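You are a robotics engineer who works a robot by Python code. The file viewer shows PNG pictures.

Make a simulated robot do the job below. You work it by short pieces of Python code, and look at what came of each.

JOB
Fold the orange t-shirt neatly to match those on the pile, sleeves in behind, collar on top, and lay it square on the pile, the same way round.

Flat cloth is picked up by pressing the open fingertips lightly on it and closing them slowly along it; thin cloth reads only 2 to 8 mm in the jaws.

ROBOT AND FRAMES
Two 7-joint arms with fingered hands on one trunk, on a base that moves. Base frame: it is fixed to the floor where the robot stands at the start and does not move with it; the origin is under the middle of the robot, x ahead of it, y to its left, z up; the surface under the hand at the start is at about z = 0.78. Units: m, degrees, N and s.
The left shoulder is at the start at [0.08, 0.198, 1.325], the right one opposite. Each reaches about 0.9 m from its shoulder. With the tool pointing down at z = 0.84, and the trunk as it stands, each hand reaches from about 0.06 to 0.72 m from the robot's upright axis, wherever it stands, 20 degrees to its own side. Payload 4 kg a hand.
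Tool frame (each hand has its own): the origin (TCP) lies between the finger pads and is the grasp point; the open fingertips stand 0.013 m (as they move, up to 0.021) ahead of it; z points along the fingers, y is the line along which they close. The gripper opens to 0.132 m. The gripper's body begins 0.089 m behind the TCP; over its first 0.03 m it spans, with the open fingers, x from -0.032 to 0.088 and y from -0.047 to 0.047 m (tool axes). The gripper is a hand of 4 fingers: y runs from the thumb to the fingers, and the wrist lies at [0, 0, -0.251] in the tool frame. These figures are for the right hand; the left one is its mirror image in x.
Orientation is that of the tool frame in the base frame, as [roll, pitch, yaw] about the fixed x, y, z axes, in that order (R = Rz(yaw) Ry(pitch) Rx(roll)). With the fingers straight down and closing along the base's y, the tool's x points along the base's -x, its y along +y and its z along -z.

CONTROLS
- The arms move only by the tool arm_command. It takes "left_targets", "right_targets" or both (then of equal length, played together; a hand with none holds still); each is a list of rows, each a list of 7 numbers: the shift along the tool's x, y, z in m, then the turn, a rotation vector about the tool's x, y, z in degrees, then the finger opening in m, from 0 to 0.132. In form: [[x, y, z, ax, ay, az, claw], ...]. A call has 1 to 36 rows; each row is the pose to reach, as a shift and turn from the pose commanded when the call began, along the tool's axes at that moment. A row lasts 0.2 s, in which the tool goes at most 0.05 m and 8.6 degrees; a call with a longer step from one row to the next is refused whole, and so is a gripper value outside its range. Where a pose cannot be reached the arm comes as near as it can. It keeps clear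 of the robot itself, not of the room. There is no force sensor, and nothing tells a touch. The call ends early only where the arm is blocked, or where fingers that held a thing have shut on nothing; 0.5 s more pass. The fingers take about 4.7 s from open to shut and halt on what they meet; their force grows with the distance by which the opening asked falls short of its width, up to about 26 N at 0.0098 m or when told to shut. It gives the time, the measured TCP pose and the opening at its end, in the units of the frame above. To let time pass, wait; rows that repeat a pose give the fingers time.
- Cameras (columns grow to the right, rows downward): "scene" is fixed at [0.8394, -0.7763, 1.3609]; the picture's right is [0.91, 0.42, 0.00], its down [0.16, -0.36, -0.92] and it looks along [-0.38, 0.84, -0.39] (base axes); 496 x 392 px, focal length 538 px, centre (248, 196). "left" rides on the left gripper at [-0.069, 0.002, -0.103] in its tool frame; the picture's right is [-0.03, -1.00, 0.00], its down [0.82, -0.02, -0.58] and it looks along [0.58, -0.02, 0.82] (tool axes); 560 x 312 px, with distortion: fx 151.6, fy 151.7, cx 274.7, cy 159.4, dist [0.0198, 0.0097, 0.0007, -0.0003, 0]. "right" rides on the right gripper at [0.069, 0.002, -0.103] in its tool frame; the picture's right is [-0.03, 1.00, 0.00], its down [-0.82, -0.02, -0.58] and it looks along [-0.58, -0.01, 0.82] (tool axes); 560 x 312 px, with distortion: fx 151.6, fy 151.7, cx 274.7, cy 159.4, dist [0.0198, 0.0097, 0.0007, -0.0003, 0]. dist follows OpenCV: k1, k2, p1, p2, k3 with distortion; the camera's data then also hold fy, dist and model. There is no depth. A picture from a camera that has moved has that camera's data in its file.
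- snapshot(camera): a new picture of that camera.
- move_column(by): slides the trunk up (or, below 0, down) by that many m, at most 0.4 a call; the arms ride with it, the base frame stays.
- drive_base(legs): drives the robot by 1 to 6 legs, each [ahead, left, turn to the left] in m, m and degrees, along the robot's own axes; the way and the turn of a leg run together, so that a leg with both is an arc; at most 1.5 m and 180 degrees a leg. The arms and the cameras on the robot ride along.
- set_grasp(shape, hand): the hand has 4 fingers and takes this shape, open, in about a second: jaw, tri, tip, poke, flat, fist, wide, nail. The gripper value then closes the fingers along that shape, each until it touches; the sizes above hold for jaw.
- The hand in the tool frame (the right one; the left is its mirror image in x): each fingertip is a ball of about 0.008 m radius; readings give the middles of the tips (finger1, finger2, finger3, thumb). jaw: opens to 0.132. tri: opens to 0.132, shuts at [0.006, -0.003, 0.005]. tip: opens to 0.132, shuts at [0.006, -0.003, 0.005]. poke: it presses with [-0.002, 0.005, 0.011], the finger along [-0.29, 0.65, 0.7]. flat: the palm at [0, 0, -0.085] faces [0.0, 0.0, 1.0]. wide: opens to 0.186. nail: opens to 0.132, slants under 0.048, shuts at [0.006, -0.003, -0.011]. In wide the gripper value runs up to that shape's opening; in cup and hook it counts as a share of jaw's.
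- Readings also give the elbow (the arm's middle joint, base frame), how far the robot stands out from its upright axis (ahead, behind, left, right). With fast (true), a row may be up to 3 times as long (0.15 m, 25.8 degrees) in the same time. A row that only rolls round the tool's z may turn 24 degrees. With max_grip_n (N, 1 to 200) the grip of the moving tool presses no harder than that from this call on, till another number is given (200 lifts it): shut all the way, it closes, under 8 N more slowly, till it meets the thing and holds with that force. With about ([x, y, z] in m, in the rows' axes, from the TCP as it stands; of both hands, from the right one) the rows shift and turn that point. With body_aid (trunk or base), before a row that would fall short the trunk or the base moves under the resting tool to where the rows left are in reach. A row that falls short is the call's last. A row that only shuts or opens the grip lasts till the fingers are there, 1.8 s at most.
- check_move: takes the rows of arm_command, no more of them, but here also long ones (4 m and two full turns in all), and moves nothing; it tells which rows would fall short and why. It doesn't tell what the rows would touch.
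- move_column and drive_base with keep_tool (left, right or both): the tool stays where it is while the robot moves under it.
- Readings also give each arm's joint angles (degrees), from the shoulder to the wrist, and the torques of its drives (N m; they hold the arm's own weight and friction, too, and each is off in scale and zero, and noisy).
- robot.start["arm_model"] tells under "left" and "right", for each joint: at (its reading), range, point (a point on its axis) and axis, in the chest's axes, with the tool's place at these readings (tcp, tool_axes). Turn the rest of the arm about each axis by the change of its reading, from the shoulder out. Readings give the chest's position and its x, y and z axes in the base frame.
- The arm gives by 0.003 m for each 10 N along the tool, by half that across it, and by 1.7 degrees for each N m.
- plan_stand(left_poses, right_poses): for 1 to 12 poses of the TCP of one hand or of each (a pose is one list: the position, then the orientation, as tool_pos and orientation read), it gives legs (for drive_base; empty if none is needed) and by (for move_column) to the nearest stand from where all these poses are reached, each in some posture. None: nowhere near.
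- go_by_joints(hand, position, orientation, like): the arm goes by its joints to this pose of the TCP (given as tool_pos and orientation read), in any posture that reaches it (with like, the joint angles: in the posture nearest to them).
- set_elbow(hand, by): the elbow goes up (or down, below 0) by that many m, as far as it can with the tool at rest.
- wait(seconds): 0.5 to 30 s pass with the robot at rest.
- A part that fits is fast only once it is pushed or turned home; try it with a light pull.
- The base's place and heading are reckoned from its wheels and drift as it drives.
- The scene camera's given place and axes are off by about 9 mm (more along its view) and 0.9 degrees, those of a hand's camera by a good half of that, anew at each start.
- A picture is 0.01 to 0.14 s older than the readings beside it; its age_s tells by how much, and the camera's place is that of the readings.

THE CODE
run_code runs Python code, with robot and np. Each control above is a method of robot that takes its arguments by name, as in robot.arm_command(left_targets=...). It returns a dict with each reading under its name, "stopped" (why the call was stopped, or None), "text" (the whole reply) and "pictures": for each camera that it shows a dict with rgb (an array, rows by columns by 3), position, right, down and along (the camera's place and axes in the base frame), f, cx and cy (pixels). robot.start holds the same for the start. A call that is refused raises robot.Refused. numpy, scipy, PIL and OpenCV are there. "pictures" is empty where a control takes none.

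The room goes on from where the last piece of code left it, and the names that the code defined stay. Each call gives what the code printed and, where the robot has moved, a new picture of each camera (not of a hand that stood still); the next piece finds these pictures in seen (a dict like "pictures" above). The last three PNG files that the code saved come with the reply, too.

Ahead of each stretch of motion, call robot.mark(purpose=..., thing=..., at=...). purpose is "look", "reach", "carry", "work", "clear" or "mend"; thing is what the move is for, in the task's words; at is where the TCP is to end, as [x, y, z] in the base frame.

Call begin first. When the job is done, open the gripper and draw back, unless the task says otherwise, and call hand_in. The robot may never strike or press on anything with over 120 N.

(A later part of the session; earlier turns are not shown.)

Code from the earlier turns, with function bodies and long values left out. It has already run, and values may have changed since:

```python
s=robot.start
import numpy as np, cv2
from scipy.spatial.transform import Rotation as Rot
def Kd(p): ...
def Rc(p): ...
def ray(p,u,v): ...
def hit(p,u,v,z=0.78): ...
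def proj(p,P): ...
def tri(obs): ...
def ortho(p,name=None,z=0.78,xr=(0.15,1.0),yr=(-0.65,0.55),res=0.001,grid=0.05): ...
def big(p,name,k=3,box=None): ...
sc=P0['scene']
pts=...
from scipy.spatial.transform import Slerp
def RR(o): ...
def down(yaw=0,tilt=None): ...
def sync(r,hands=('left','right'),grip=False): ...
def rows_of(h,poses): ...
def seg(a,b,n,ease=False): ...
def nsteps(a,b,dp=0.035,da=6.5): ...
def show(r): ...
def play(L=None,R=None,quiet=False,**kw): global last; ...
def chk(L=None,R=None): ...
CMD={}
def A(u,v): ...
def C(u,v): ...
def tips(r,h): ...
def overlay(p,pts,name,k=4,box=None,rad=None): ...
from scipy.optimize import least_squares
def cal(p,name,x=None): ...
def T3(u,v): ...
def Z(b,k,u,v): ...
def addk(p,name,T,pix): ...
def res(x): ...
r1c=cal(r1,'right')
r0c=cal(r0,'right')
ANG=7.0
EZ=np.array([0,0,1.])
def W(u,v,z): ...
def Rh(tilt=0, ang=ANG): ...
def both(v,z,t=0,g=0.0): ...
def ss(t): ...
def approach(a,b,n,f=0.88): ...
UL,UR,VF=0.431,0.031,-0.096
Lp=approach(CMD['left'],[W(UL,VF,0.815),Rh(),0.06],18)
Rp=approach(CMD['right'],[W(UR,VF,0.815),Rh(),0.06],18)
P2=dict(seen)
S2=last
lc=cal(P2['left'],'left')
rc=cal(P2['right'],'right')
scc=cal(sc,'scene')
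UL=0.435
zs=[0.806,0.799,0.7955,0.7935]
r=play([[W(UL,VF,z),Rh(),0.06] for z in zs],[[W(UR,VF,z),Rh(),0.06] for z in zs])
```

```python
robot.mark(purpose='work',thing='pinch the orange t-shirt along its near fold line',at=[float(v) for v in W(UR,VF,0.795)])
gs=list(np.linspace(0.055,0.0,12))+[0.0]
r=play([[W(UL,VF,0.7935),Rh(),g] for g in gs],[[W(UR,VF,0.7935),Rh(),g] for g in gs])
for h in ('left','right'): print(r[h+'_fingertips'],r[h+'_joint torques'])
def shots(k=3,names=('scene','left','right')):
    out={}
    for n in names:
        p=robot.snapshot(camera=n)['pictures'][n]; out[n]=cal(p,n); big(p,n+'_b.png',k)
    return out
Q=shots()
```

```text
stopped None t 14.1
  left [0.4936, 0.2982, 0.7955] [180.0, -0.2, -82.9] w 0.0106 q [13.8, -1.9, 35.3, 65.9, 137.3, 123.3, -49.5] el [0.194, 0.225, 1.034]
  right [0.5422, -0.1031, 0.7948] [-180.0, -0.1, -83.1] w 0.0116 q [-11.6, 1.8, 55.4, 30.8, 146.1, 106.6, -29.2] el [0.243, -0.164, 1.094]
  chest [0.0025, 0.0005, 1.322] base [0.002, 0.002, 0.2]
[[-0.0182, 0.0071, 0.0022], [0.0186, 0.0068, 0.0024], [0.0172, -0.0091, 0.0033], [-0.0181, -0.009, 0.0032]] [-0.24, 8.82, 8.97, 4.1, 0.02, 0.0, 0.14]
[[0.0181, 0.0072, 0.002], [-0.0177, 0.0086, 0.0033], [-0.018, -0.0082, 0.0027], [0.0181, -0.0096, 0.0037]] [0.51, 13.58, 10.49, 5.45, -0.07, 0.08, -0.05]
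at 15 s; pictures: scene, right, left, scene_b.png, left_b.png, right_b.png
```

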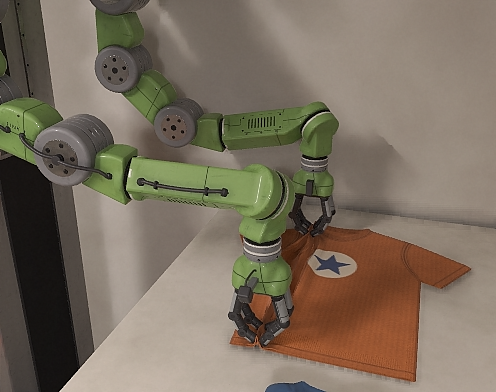

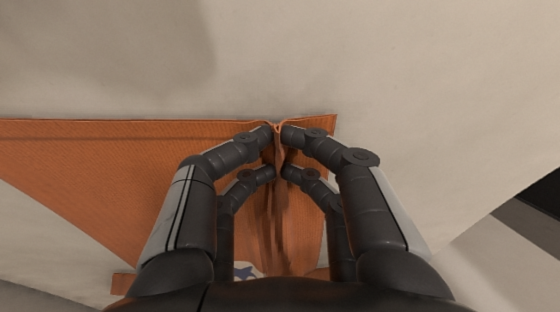

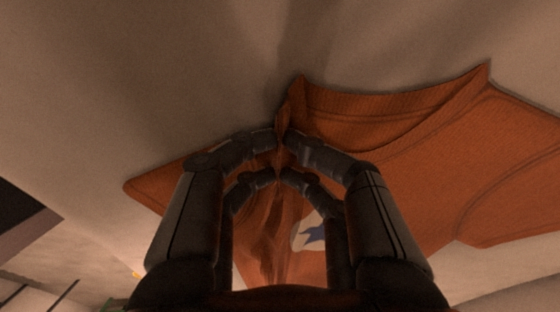

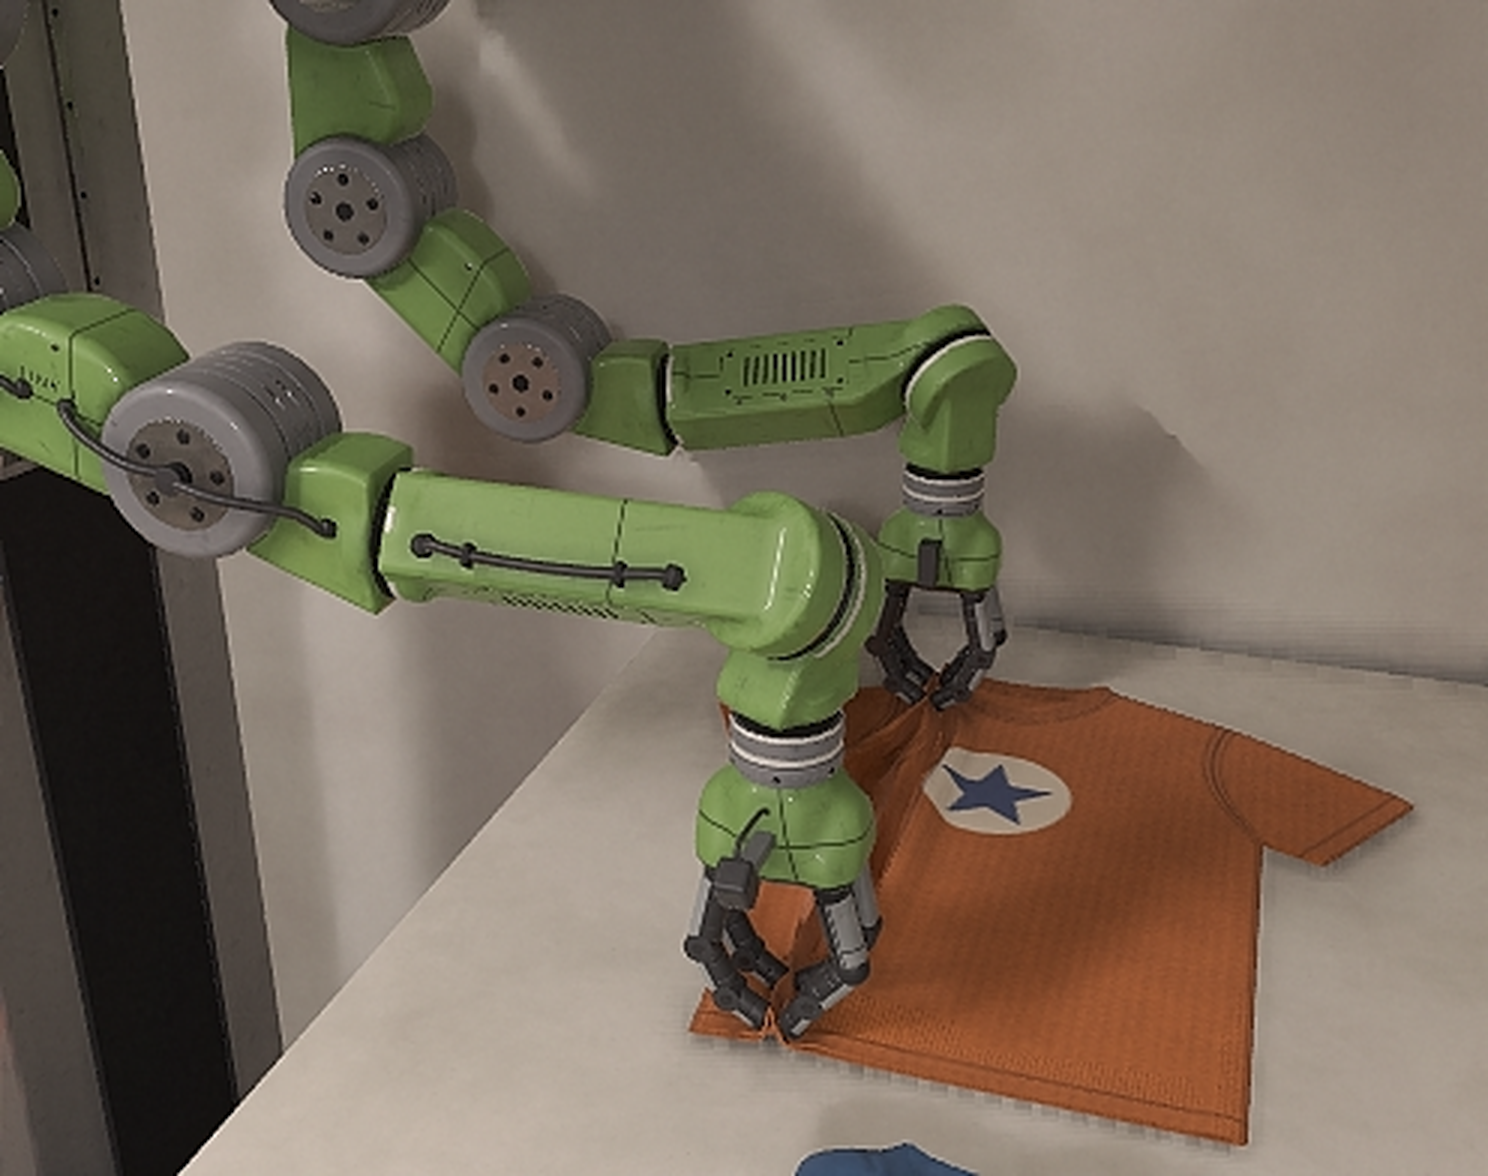

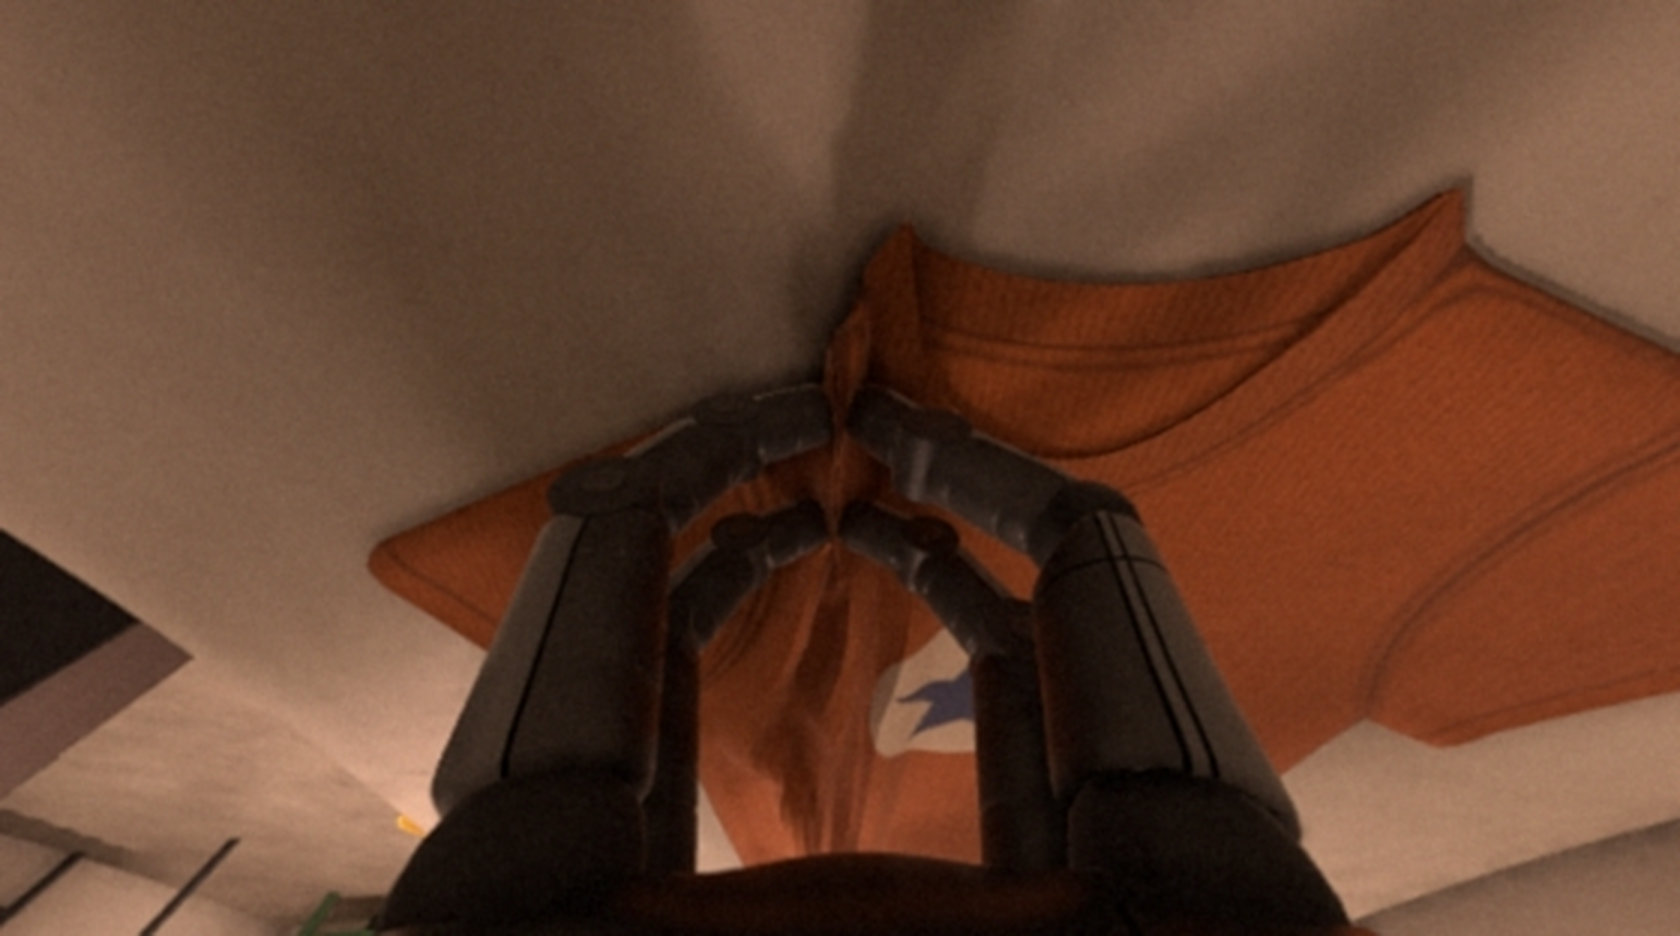

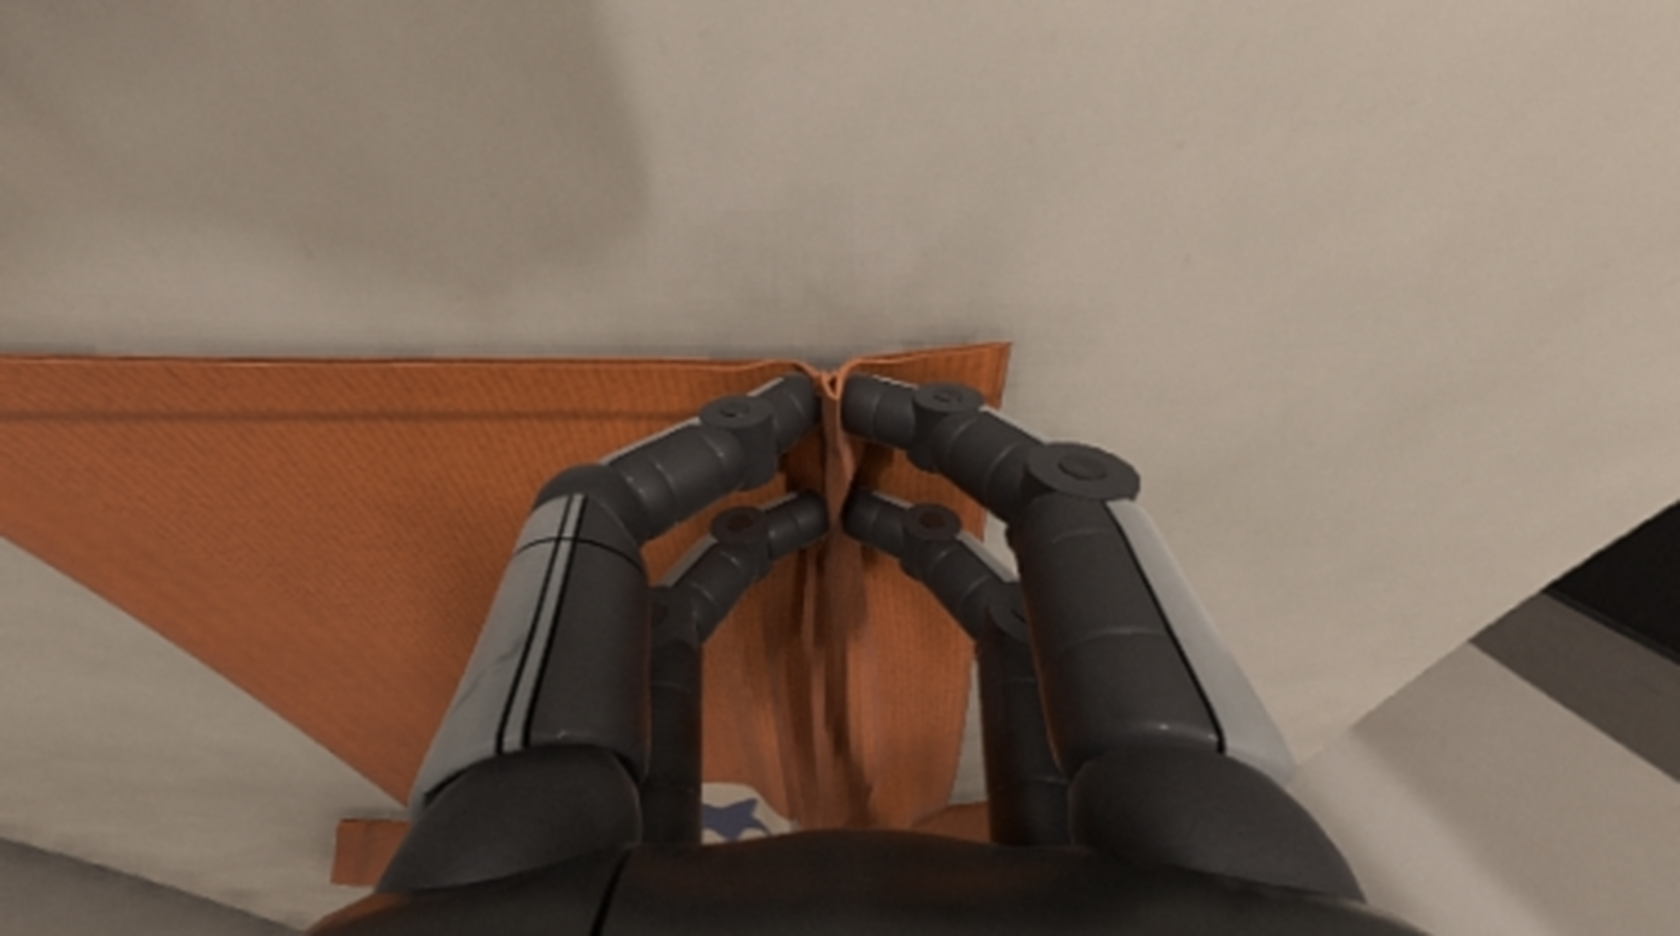

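```python
D=(UL-UR)/2
def uv(a): a=np.radians(a); return np.array([-np.sin(a),np.cos(a),0]),np.array([np.cos(a),np.sin(a),0])
def ridge(c,a,z,t,g=0.0,d=None,dzl=0):
    d=D if d is None else d
    u,v=uv(a); c=np.array([c[0],c[1],z])
    return [c+d*u+dzl*EZ,Rh(t,a),g],[c-d*u,Rh(t,a),g]
c0=W((UL+UR)/2,VF,0)
def trial(cs,a,t1,t2,t3,ztop=1.16):
    u,v=uv(a); cn=np.array([*cs,0])-0.012*u-0.095*v
    seq=[ridge(c0,ANG,0.85,0),ridge((c0+cn)/2,(ANG+a)/2,1.0,t1/2),ridge(cn-0.01*v,a,ztop,t1),ridge(cn+0.09*v,a,1.04,(t1+t2)/2),ridge(cn+0.2*v,a,0.95,t2),ridge(cn+0.12*v,a,0.89,(t2+t3)/2),ridge(cn+0.02*v,a,0.805,t3)]
    print(cs,a,t1,t2,t3,chk([q[0] for q in seq],[q[1] for q in seq]).split('fingertips')[0][:500]);print()
trial((0.56,0.08),30,35,35,35)
trial((0.58,0.08),30,35,35,35)
trial((0.58,0.08),30,42,35,30)
trial((0.60,0.08),28,38,35,35)
trial((0.60,0.08),28,38,35,45)
```

```text
(0.56, 0.08) 30 35 35 35 left hand would fall short: row 3 (row 3: joint 3, 6 at its end (1 is at the shoulder); short by 0.023 m and 2.0 degrees; another posture of the arm reaches the last pose; with body_aid the robot looks for a place from which the rows are in reach)
right hand would fall short: row 5, 6, 7 (row 5: joint 5 at its end (1 is at the shoulder); short by 0.026 m and 0.0 degrees; another posture of the arm reaches the last pose; with body_aid the robot looks for a place from which the rows are in reach)


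(0.58, 0.08) 30 35 35 35 left hand would fall short: row 3 (row 3: joint 3, 6 at its end (1 is at the shoulder); short by 0.021 m and 2.0 degrees; another posture of the arm reaches the last pose; with body_aid the robot looks for a place from which the rows are in reach)
right hand would fall short: row 5, 6, 7 (row 5: joint 3, 5 at its end (1 is at the shoulder); short by 0.037 m and 1.0 degrees; another posture of the arm reaches the last pose; with body_aid the robot looks for a place from which the rows are in reac

(0.58, 0.08) 30 42 35 30 right hand would fall short: row 5, 6, 7 (row 5: joint 3, 5 at its end (1 is at the shoulder); short by 0.049 m and 1.0 degrees; another posture of the arm reaches the last pose; with body_aid the robot looks for a place from which the rows are in reach)
left 

(0.6, 0.08) 28 38 35 35 right hand would fall short: row 5, 6, 7 (row 5: joint 5 at its end (1 is at the shoulder); short by 0.054 m and 1.0 degrees; another posture of the arm reaches the last pose; with body_aid the robot looks for a place from which the rows are in reach)
left 

(0.6, 0.08) 28 38 35 45 right hand would fall short: row 5, 6, 7 (row 5: joint 5 at its end (1 is at the shoulder); short by 0.054 m and 1.0 degrees; another posture of the arm reaches the last pose; with body_aid the robot looks for a place from which the rows are in reach)
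left
at 18 s; pictures: scene
```

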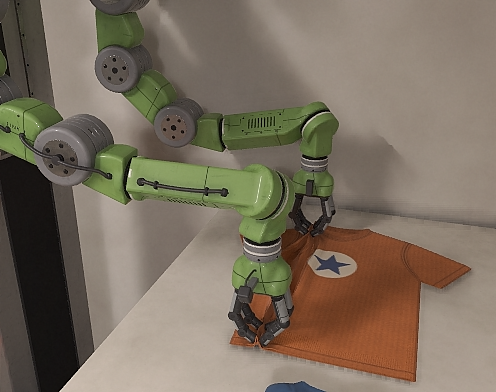

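```python
AM=s['arm_model']
def fk(h,q,full=False):
    m=AM[h];R=np.eye(3);t=np.zeros(3);pts_=[]
    for a,p,q0,qi in zip(m['axis'],m['point'],m['at'],q):
        p=np.array(p);pts_.append(R@p+t)
        Ri=Rot.from_rotvec(np.array(a)/np.linalg.norm(a)*np.radians(qi-q0)).as_matrix()
        t=R@(p-Ri@p)+t;R=R@Ri
    P=R@np.array(m['tcp'])+t;Rt=R@np.array(m['tool_axes']).T
    return (P,Rt,pts_) if full else (P,Rt)
def ik(h,p,R,q0,chest=(0.002,0,1.322),heading=0,marg=4):
    Rb=Rot.from_euler('z',-heading,degrees=True);p=Rb.apply(np.array(p)-chest);Rm=(Rb*R).as_matrix()
    rg=np.array(AM[h]['range']);lo=rg[:,0]+marg;hi=rg[:,1]-marg
    q0=np.clip(q0,lo+.01,hi-.01)
    def f(q):
        P,Rt=fk(h,q);return np.r_[(P-p)*1000,np.degrees(Rot.from_matrix(Rt@Rm.T).as_rotvec())*3,(q-q0)*0.01]
    so=least_squares(f,q0,bounds=(lo,hi));return so.x,np.linalg.norm(so.fun[:3]),np.linalg.norm(so.fun[3:6])/3
for h in ('left','right'): print(fk(h,last[h+'_joint angles'])[0]+last['chest position'],last[h+'_tool_pos'])
def scan(cs,a,cz=1.322):
    u,v=uv(a); cn=np.array([*cs,0])-0.012*u-0.095*v
    print('centre',cs,'a',a,'chest',cz)
    for nm,c,z in (('top',cn-0.01*v,1.16),('rev',cn+0.2*v,0.95),('end',cn+0.02*v,0.805)):
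        for i,h in enumerate(('left','right')):
            ok=[]
            for t in (0,10,20,30,40,50):
                P=ridge(c,a,z,t)[i];q,e,er=ik(h,P[0],P[1],np.array(last[h+'_joint angles']),(0.002,0,cz))
                ok.append(t if e<1.5 and er<0.7 else '-')
            print('  ',nm,h,ok)
scan((0.56,0.08),30);scan((0.52,0.02),20);scan((0.54,0.05),25)
```

```text
[0.49384276 0.29849386 0.79668133] [0.4936, 0.2982, 0.7955]
[ 0.54249801 -0.10288304  0.7958153 ] [0.5422, -0.1031, 0.7948]
centre (0.56, 0.08) a 30 chest 1.322
   top left ['-', '-', '-', '-', '-', 50]
   top right ['-', '-', 20, 30, 40, 50]
   rev left [0, 10, 20, 30, 40, 50]
   rev right ['-', '-', 20, '-', '-', '-']
   end left [0, 10, 20, 30, 40, 50]
   end right [0, 10, 20, '-', '-', '-']
centre (0.52, 0.02) a 20 chest 1.322
   top left ['-', '-', '-', '-', 40, 50]
   top right ['-', '-', '-', '-', 40, 50]
   rev left [0, 10, 20, 30, 40, 50]
   rev right [0, 10, 20, 30, '-', '-']
   end left [0, 10, 20, 30, 40, 50]
   end right [0, 10, 20, '-', '-', '-']
centre (0.54, 0.05) a 25 chest 1.322
   top left ['-', '-', '-', '-', 40, 50]
   top right ['-', '-', '-', 30, 40, 50]
   rev left [0, 10, 20, 30, 40, 50]
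   rev right ['-', 10, 20, 30, '-', '-']
   end left [0, 10, 20, 30, 40, 50]
   end right [0, 10, 20, '-', '-', '-']
at 18 s; pictures: none, as the robot has not moved
```

```python
CS=np.array([0.552,0.07,0]);AS=28.0
u2,v2=uv(AS);cn=CS-0.012*u2-0.095*v2
trial(CS[:2],AS,45,22,20)
def liftpose(t):
    h=ss((t-0.1)/0.9)
    return ridge(c0*(1-h)+(cn-0.012*v2)*h,ANG+(AS-ANG)*h,0.7935+(1.16-0.7935)*t,45*max(0,(t-0.1)/0.9))
ts=[0.012,0.035,0.07,0.115,0.17,0.225,0.28,0.33,0.37]
ts2=list(np.linspace(0.37,1,13)[1:])
seq=[liftpose(t) for t in ts+ts2]
txt=chk([q[0] for q in seq],[q[1] for q in seq]);print(txt[:300])
if txt.startswith('every'):
    robot.mark(purpose='work',thing='lift the orange t-shirt by its near fold line',at=[float(v) for v in seq[-1][1][0]])
    r=play([q[0] for q in seq[:len(ts)]],[q[1] for q in seq[:len(ts)]])
    Q=shots()
```

```text
[0.552 0.07 ] 28.0 45 22 20 every row is in reach
left 

every row is in reach
left fingertips at the last pose, as now bent (base frame): [[0.356, 0.202, 1.154], [0.373, 0.17, 1.153], [0.383, 0.176, 1.165], [0.366, 0.207, 1.165]]
right fingertips at the last pose, as now bent (base frame): [[0.563, -0.187, 1.154], [0.546, -0.155, 1.153], [0.556, -0.15, 1
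stopped None t 23.3
  left [0.4604, 0.2722, 0.9302] [-166.5, -0.1, -77.8] w 0.0104 q [11.0, -23.9, 55.0, 91.1, 126.2, 139.5, -52.5] el [0.129, 0.207, 1.043]
  right [0.5471, -0.1221, 0.9297] [-166.7, 0.0, -77.8] w 0.0112 q [-8.8, -18.0, 79.0, 47.5, 141.5, 117.0, -42.4] el [0.191, -0.18, 1.113]
  chest [0.0025, 0.0005, 1.322] base [0.002, 0.002, 0.2]
at 24 s; pictures: scene, right, left, scene_b.png, left_b.png, right_b.png
```

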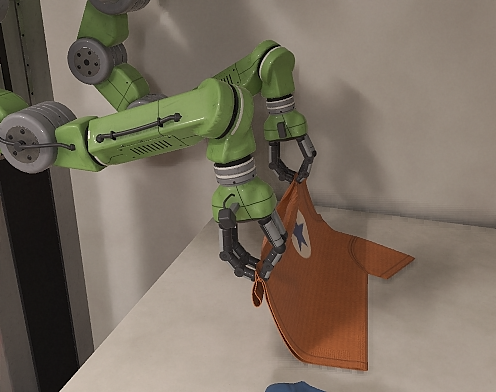

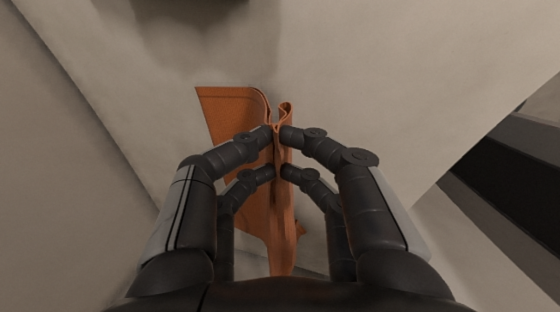

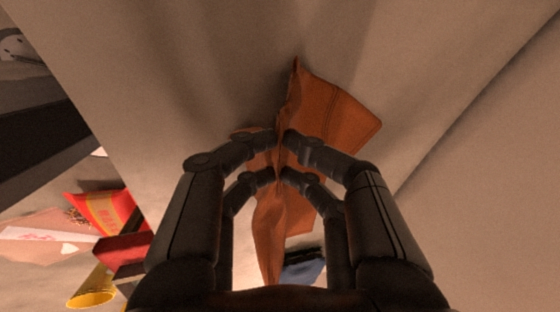

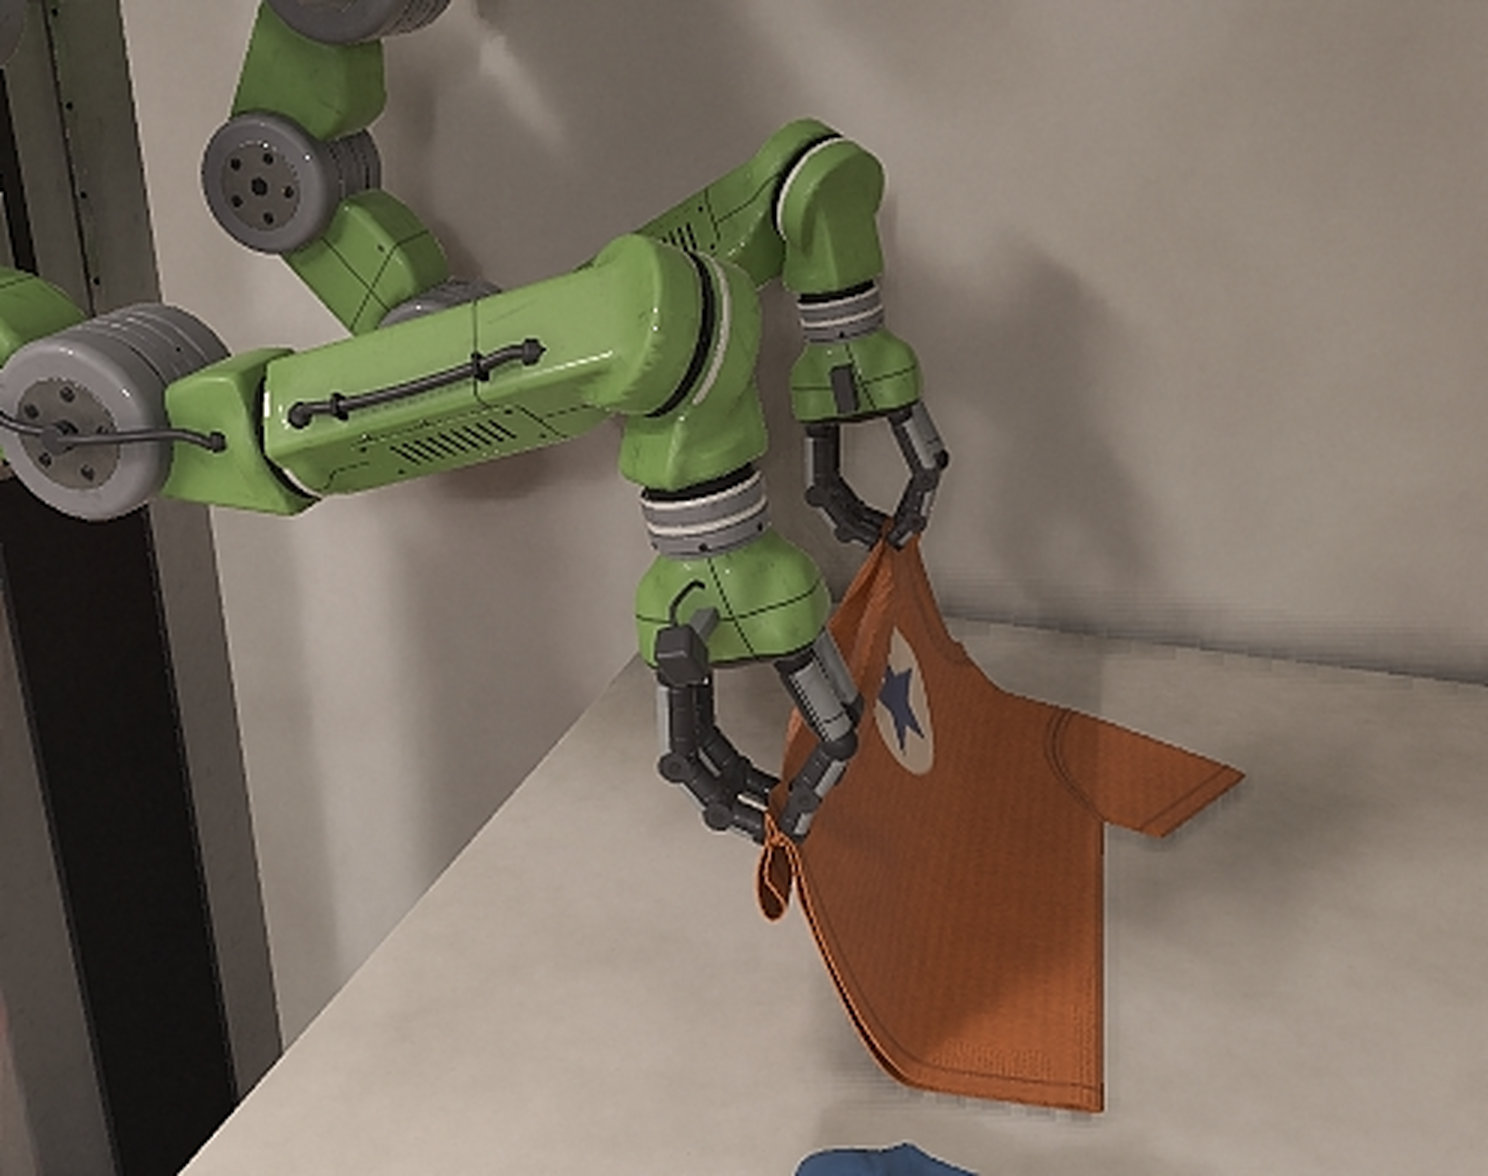

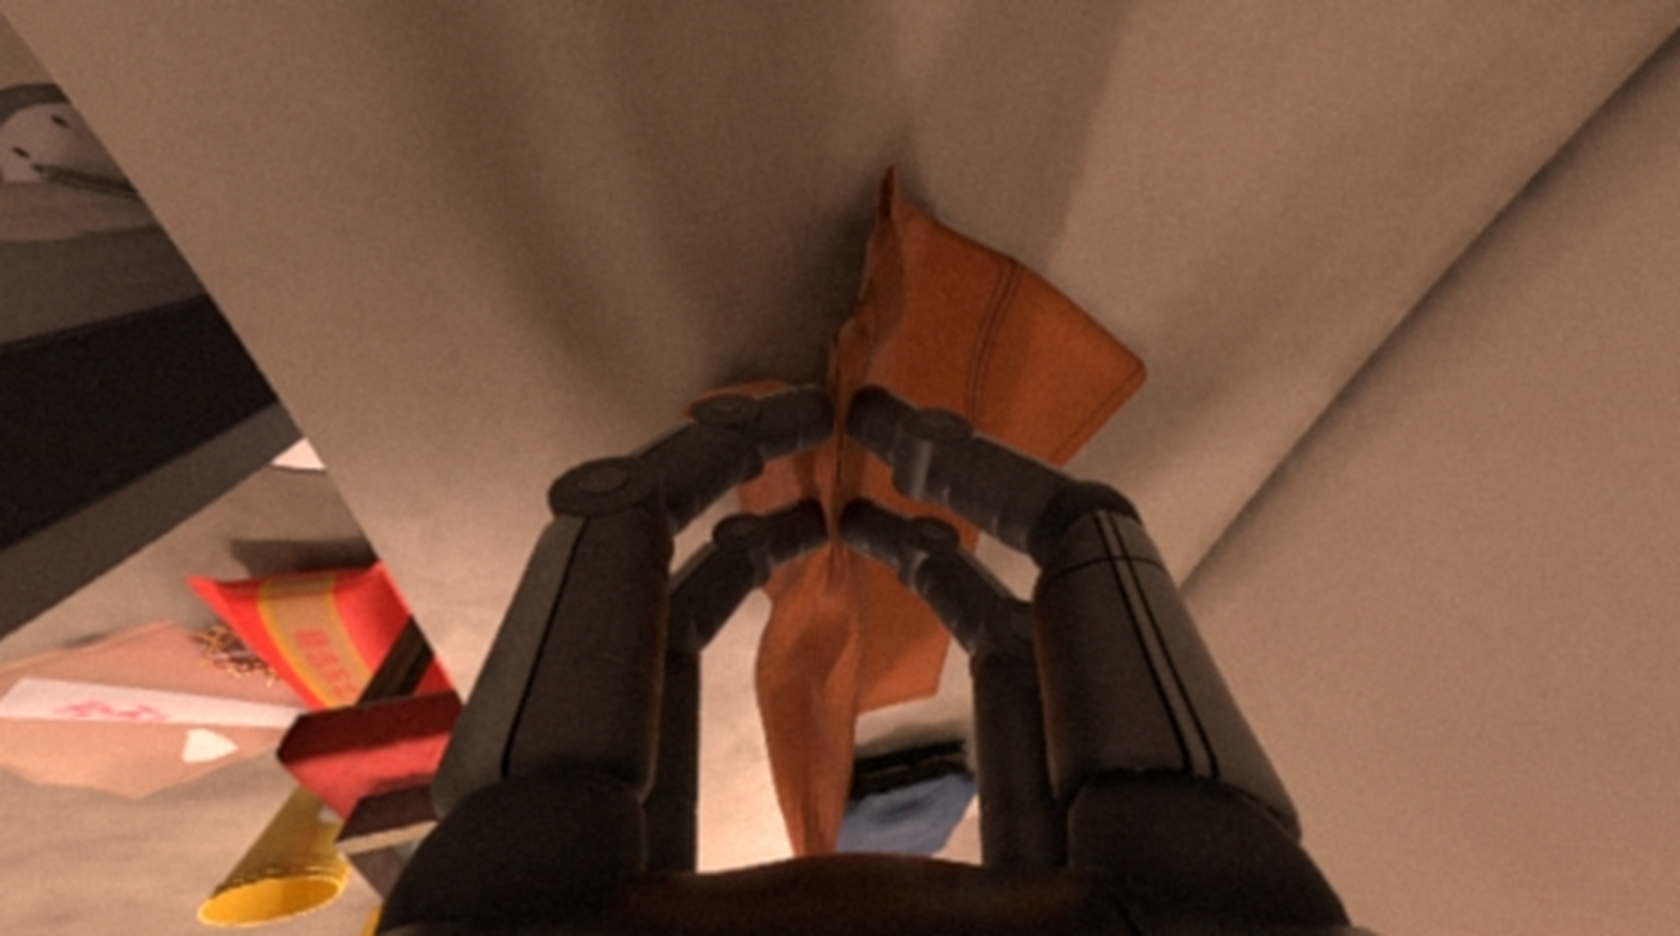

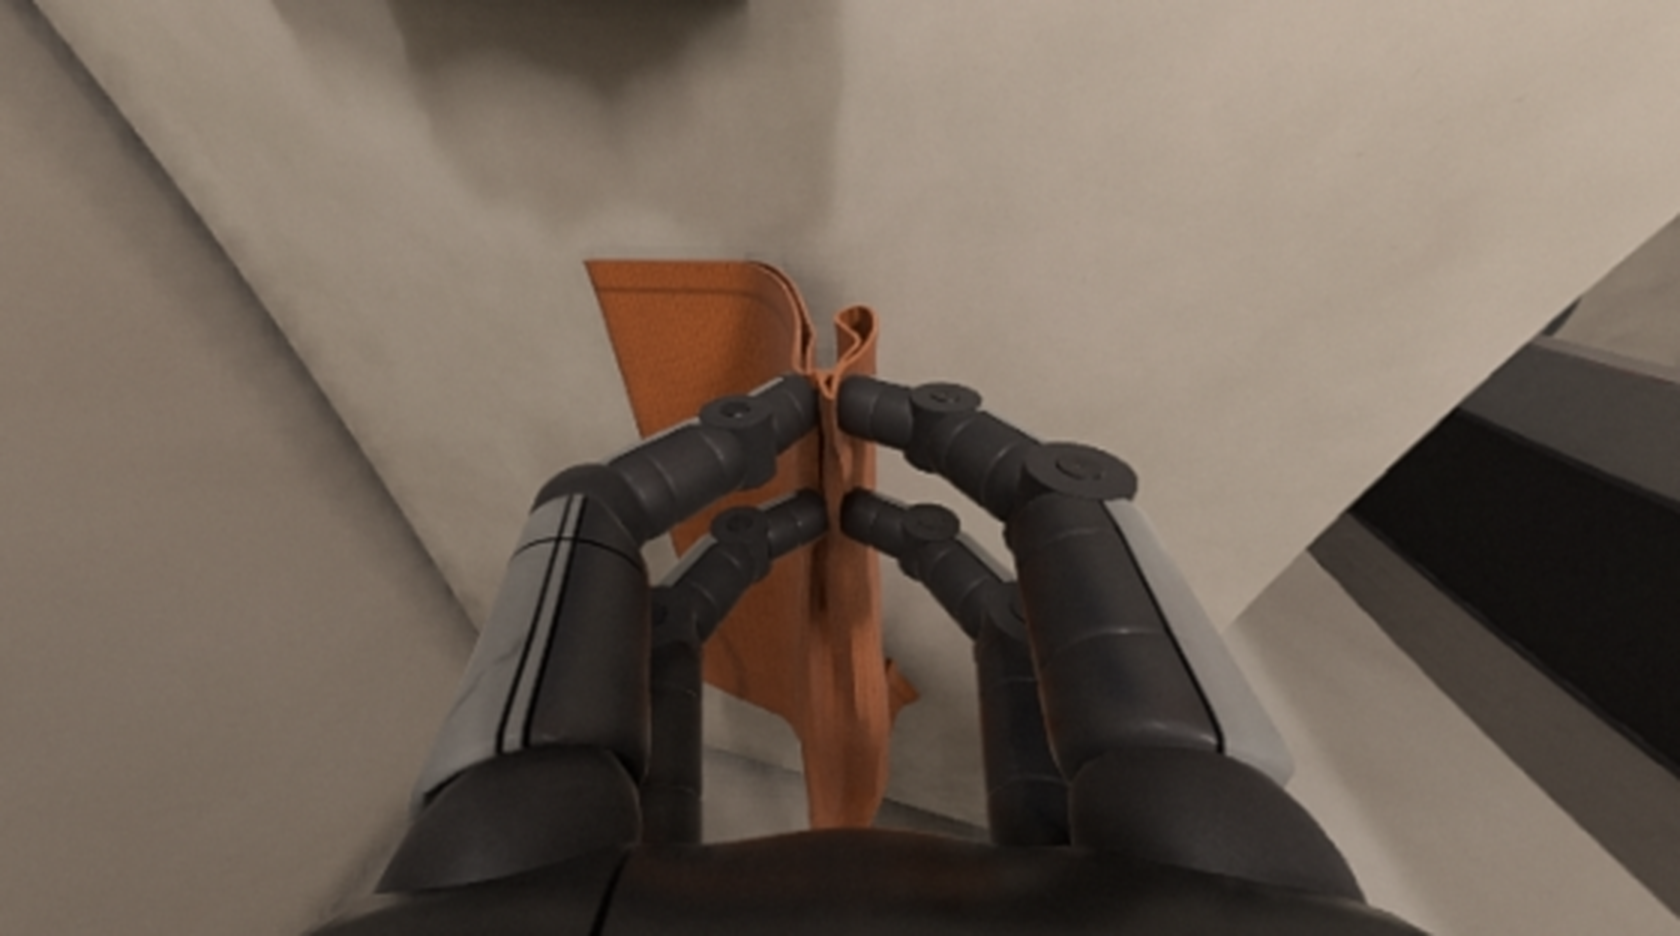

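```python
tt=[0.37+0.63*ss(i/15) for i in range(1,16)]
seq=[liftpose(t) for t in tt]
r=play([q[0] for q in seq],[q[1] for q in seq])
Q=shots()
```

```text
stopped None t 28.4
  left [0.3679, 0.1874, 1.1606] [-135.1, 0.0, -61.9] w 0.0099 q [-35.8, -60.9, 87.3, 119.7, 72.1, 152.3, -30.3] el [0.048, 0.221, 1.106]
  right [0.5576, -0.1694, 1.1605] [-135.1, 0.1, -61.9] w 0.0102 q [9.9, -27.2, 93.7, 70.9, 164.2, 121.7, -66.7] el [0.17, -0.213, 1.139]
  chest [0.0015, 0.0, 1.322] base [0.002, 0.002, 0.2]
at 30 s; pictures: scene, right, left, scene_b.png, left_b.png, right_b.png
```

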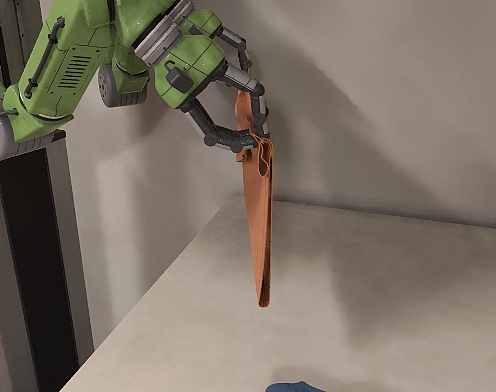

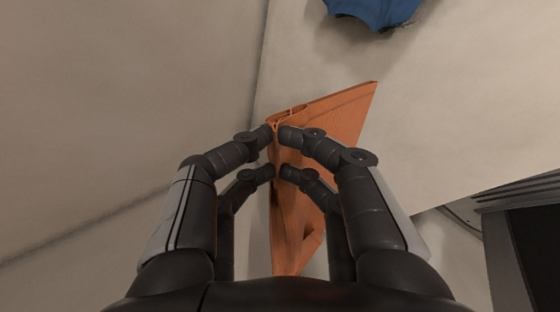

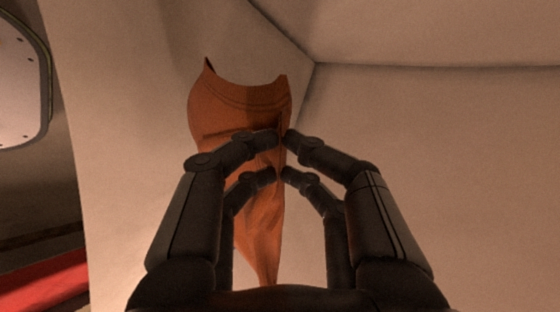

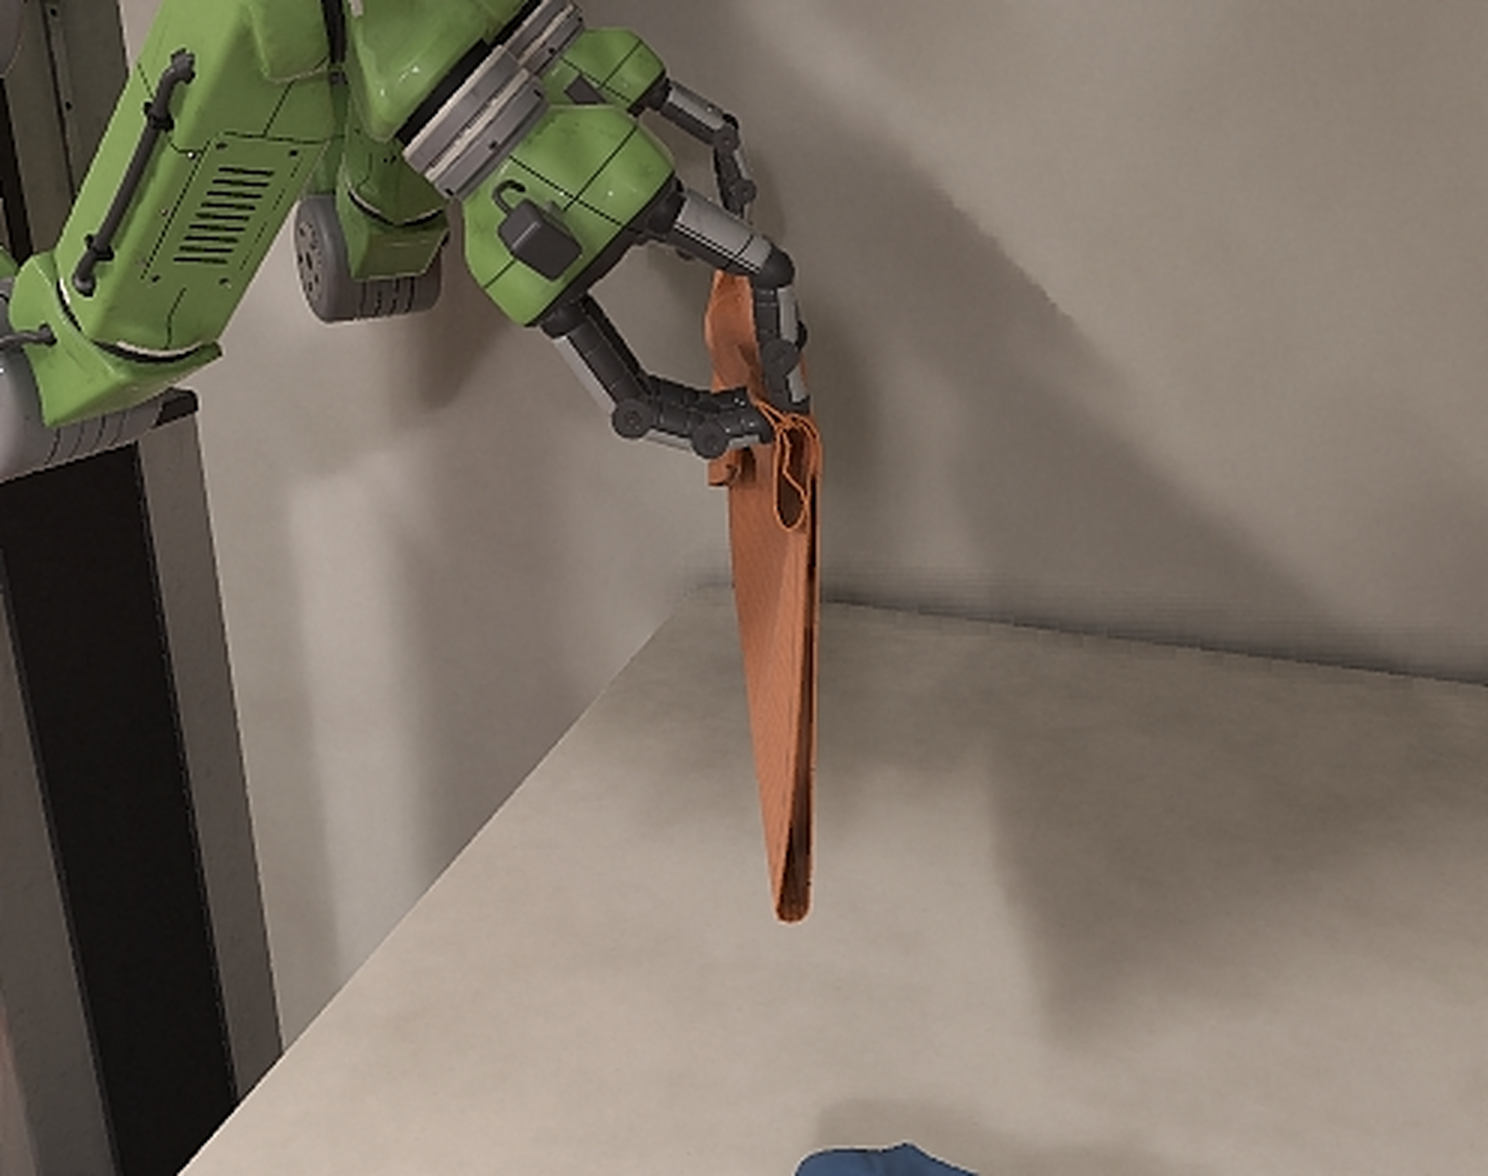

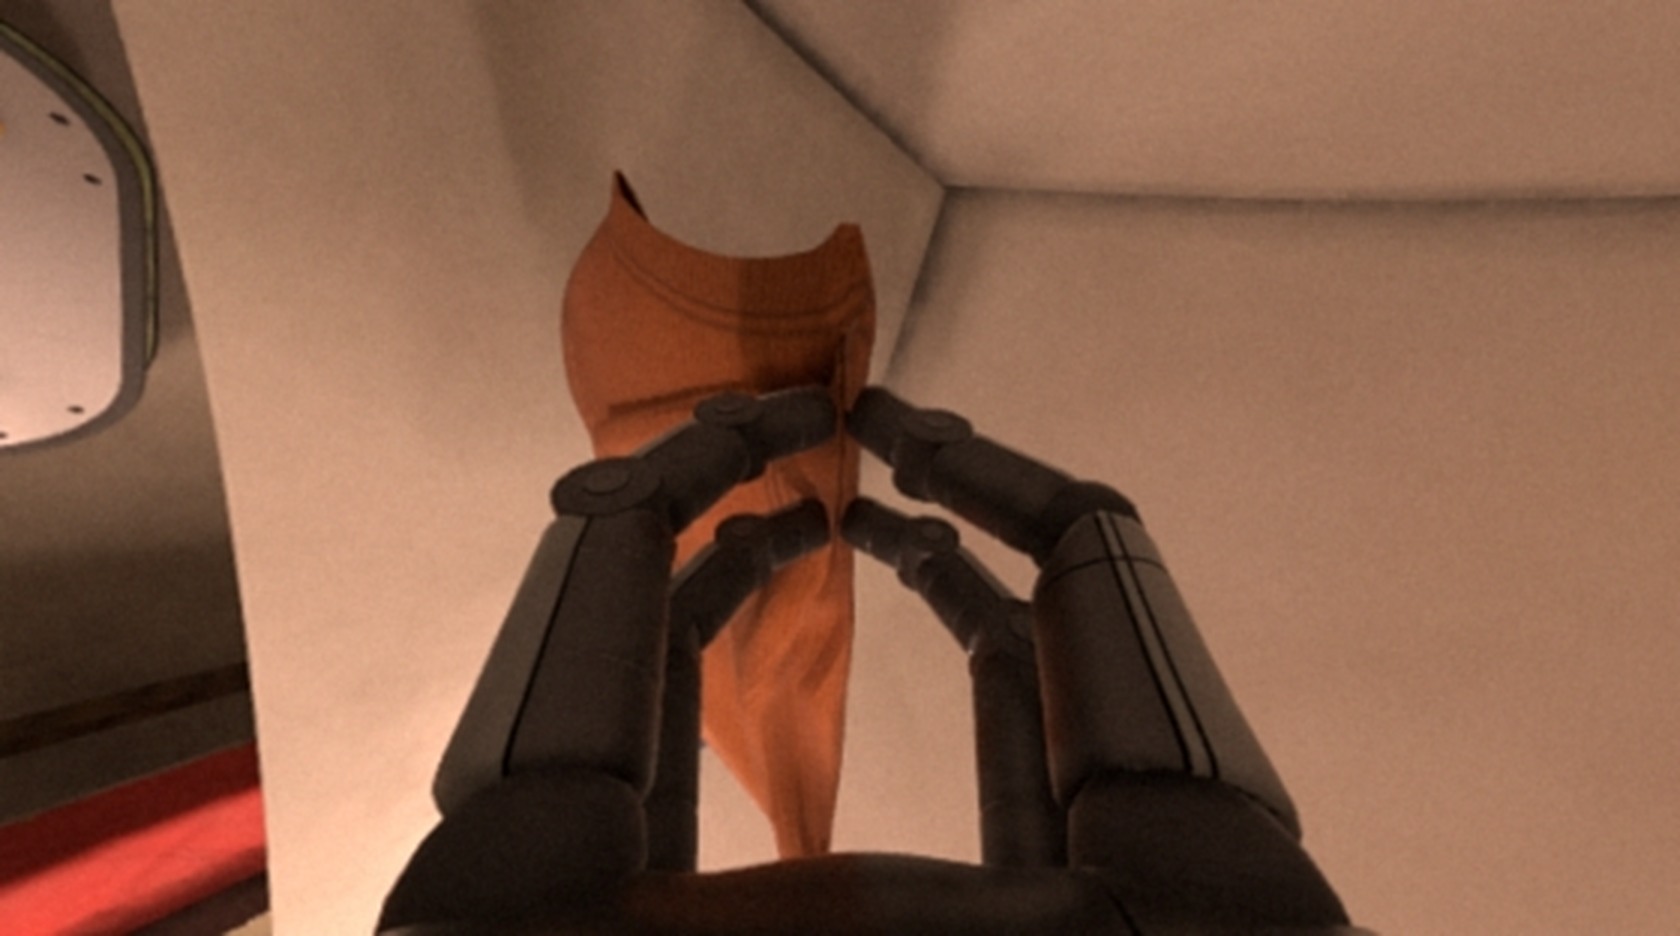

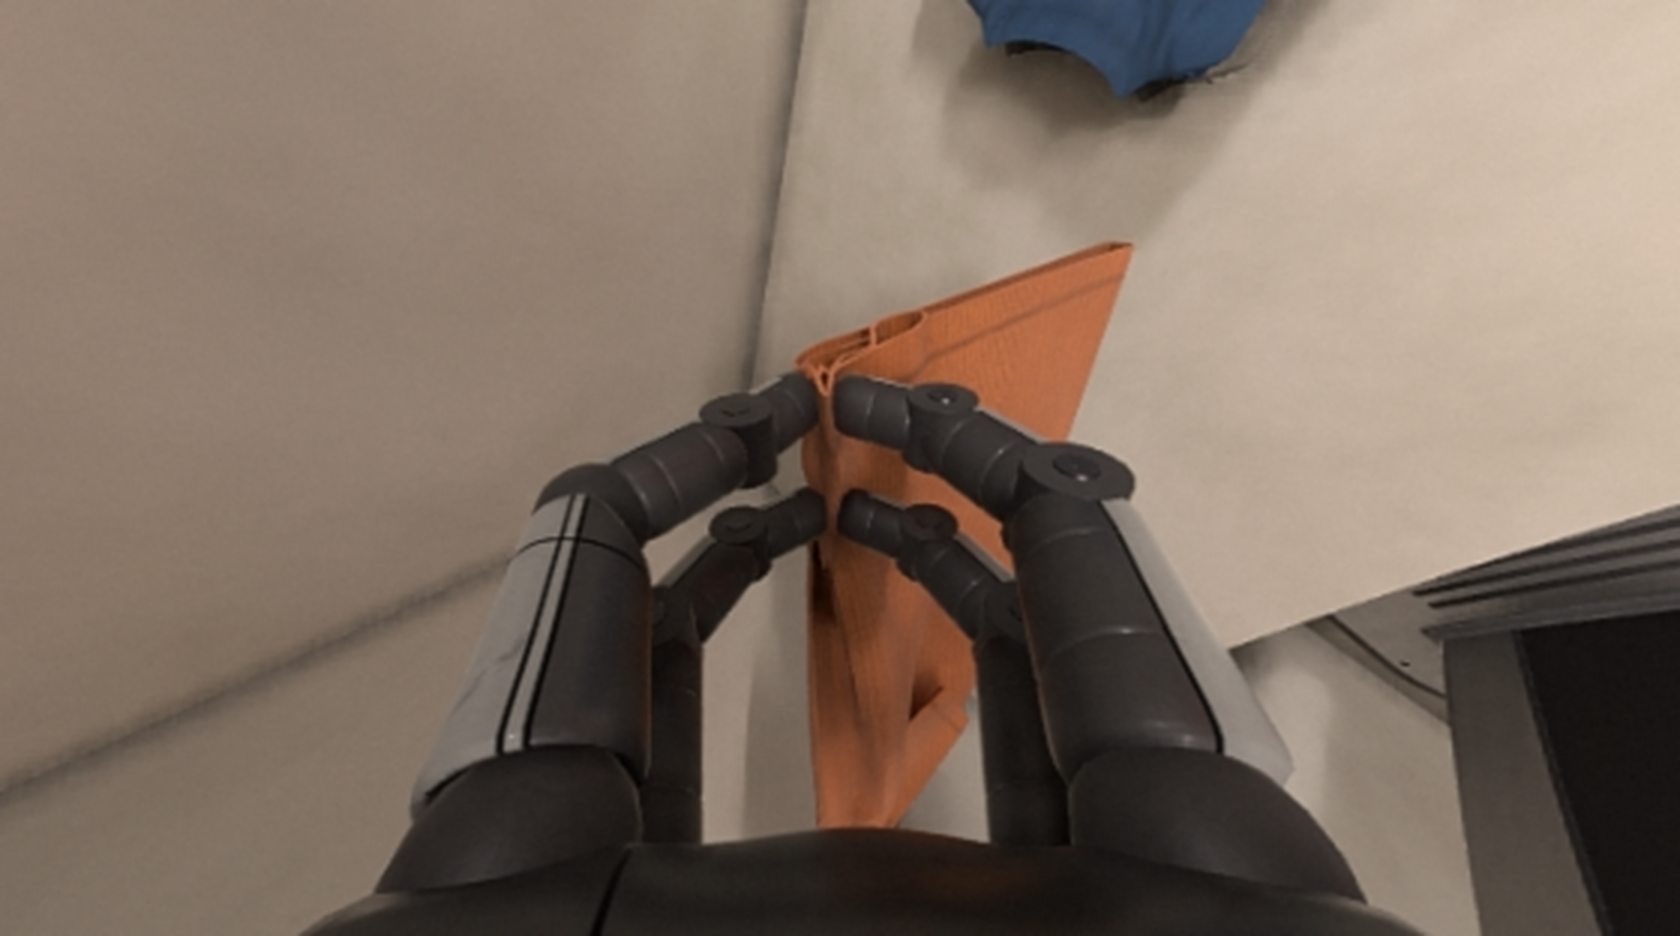

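```python
X,e=tri([(Q['right'],*T3(1122,243)),(Q['scene'],*T3(792,918))]);print(X,e,'v',(X-cn)@v2,'u',(X-cn)@u2)
X,e=tri([(Q['right'],*T3(922,318)),(Q['scene'],*T3(789,527))]);print(X,e,'v',(X-cn)@v2,'u',(X-cn)@u2)
X,e=tri([(Q['left'],*T3(702,745)),(Q['scene'],*T3(792,918))]);print(X,e)
Ptip=cn+u2*(0.374-0.233)+0.0*v2
overlay(Q['scene'],[Ptip+EZ*z for z in (0.78,0.80,0.82,0.84)],'a.png',6,(200,100,330,330))
```

```text
[ 0.58082032 -0.18587278  0.91001901] [array([-0.5,  0. ]), array([-0.4,  0.2])] v 0.0003218334211409246 u -0.22745257731477767
[ 0.57922099 -0.19047357  1.11069684] [array([-1.9,  0.3]), array([-1.1,  0.9])] v -0.003250225265469425 u -0.23076399246643123
[ 0.61027735 -0.24100344  0.95525904] [array([-1.4,  0.8]), array([ 3.8, -0.9])]
at 30 s; pictures: a.png
```

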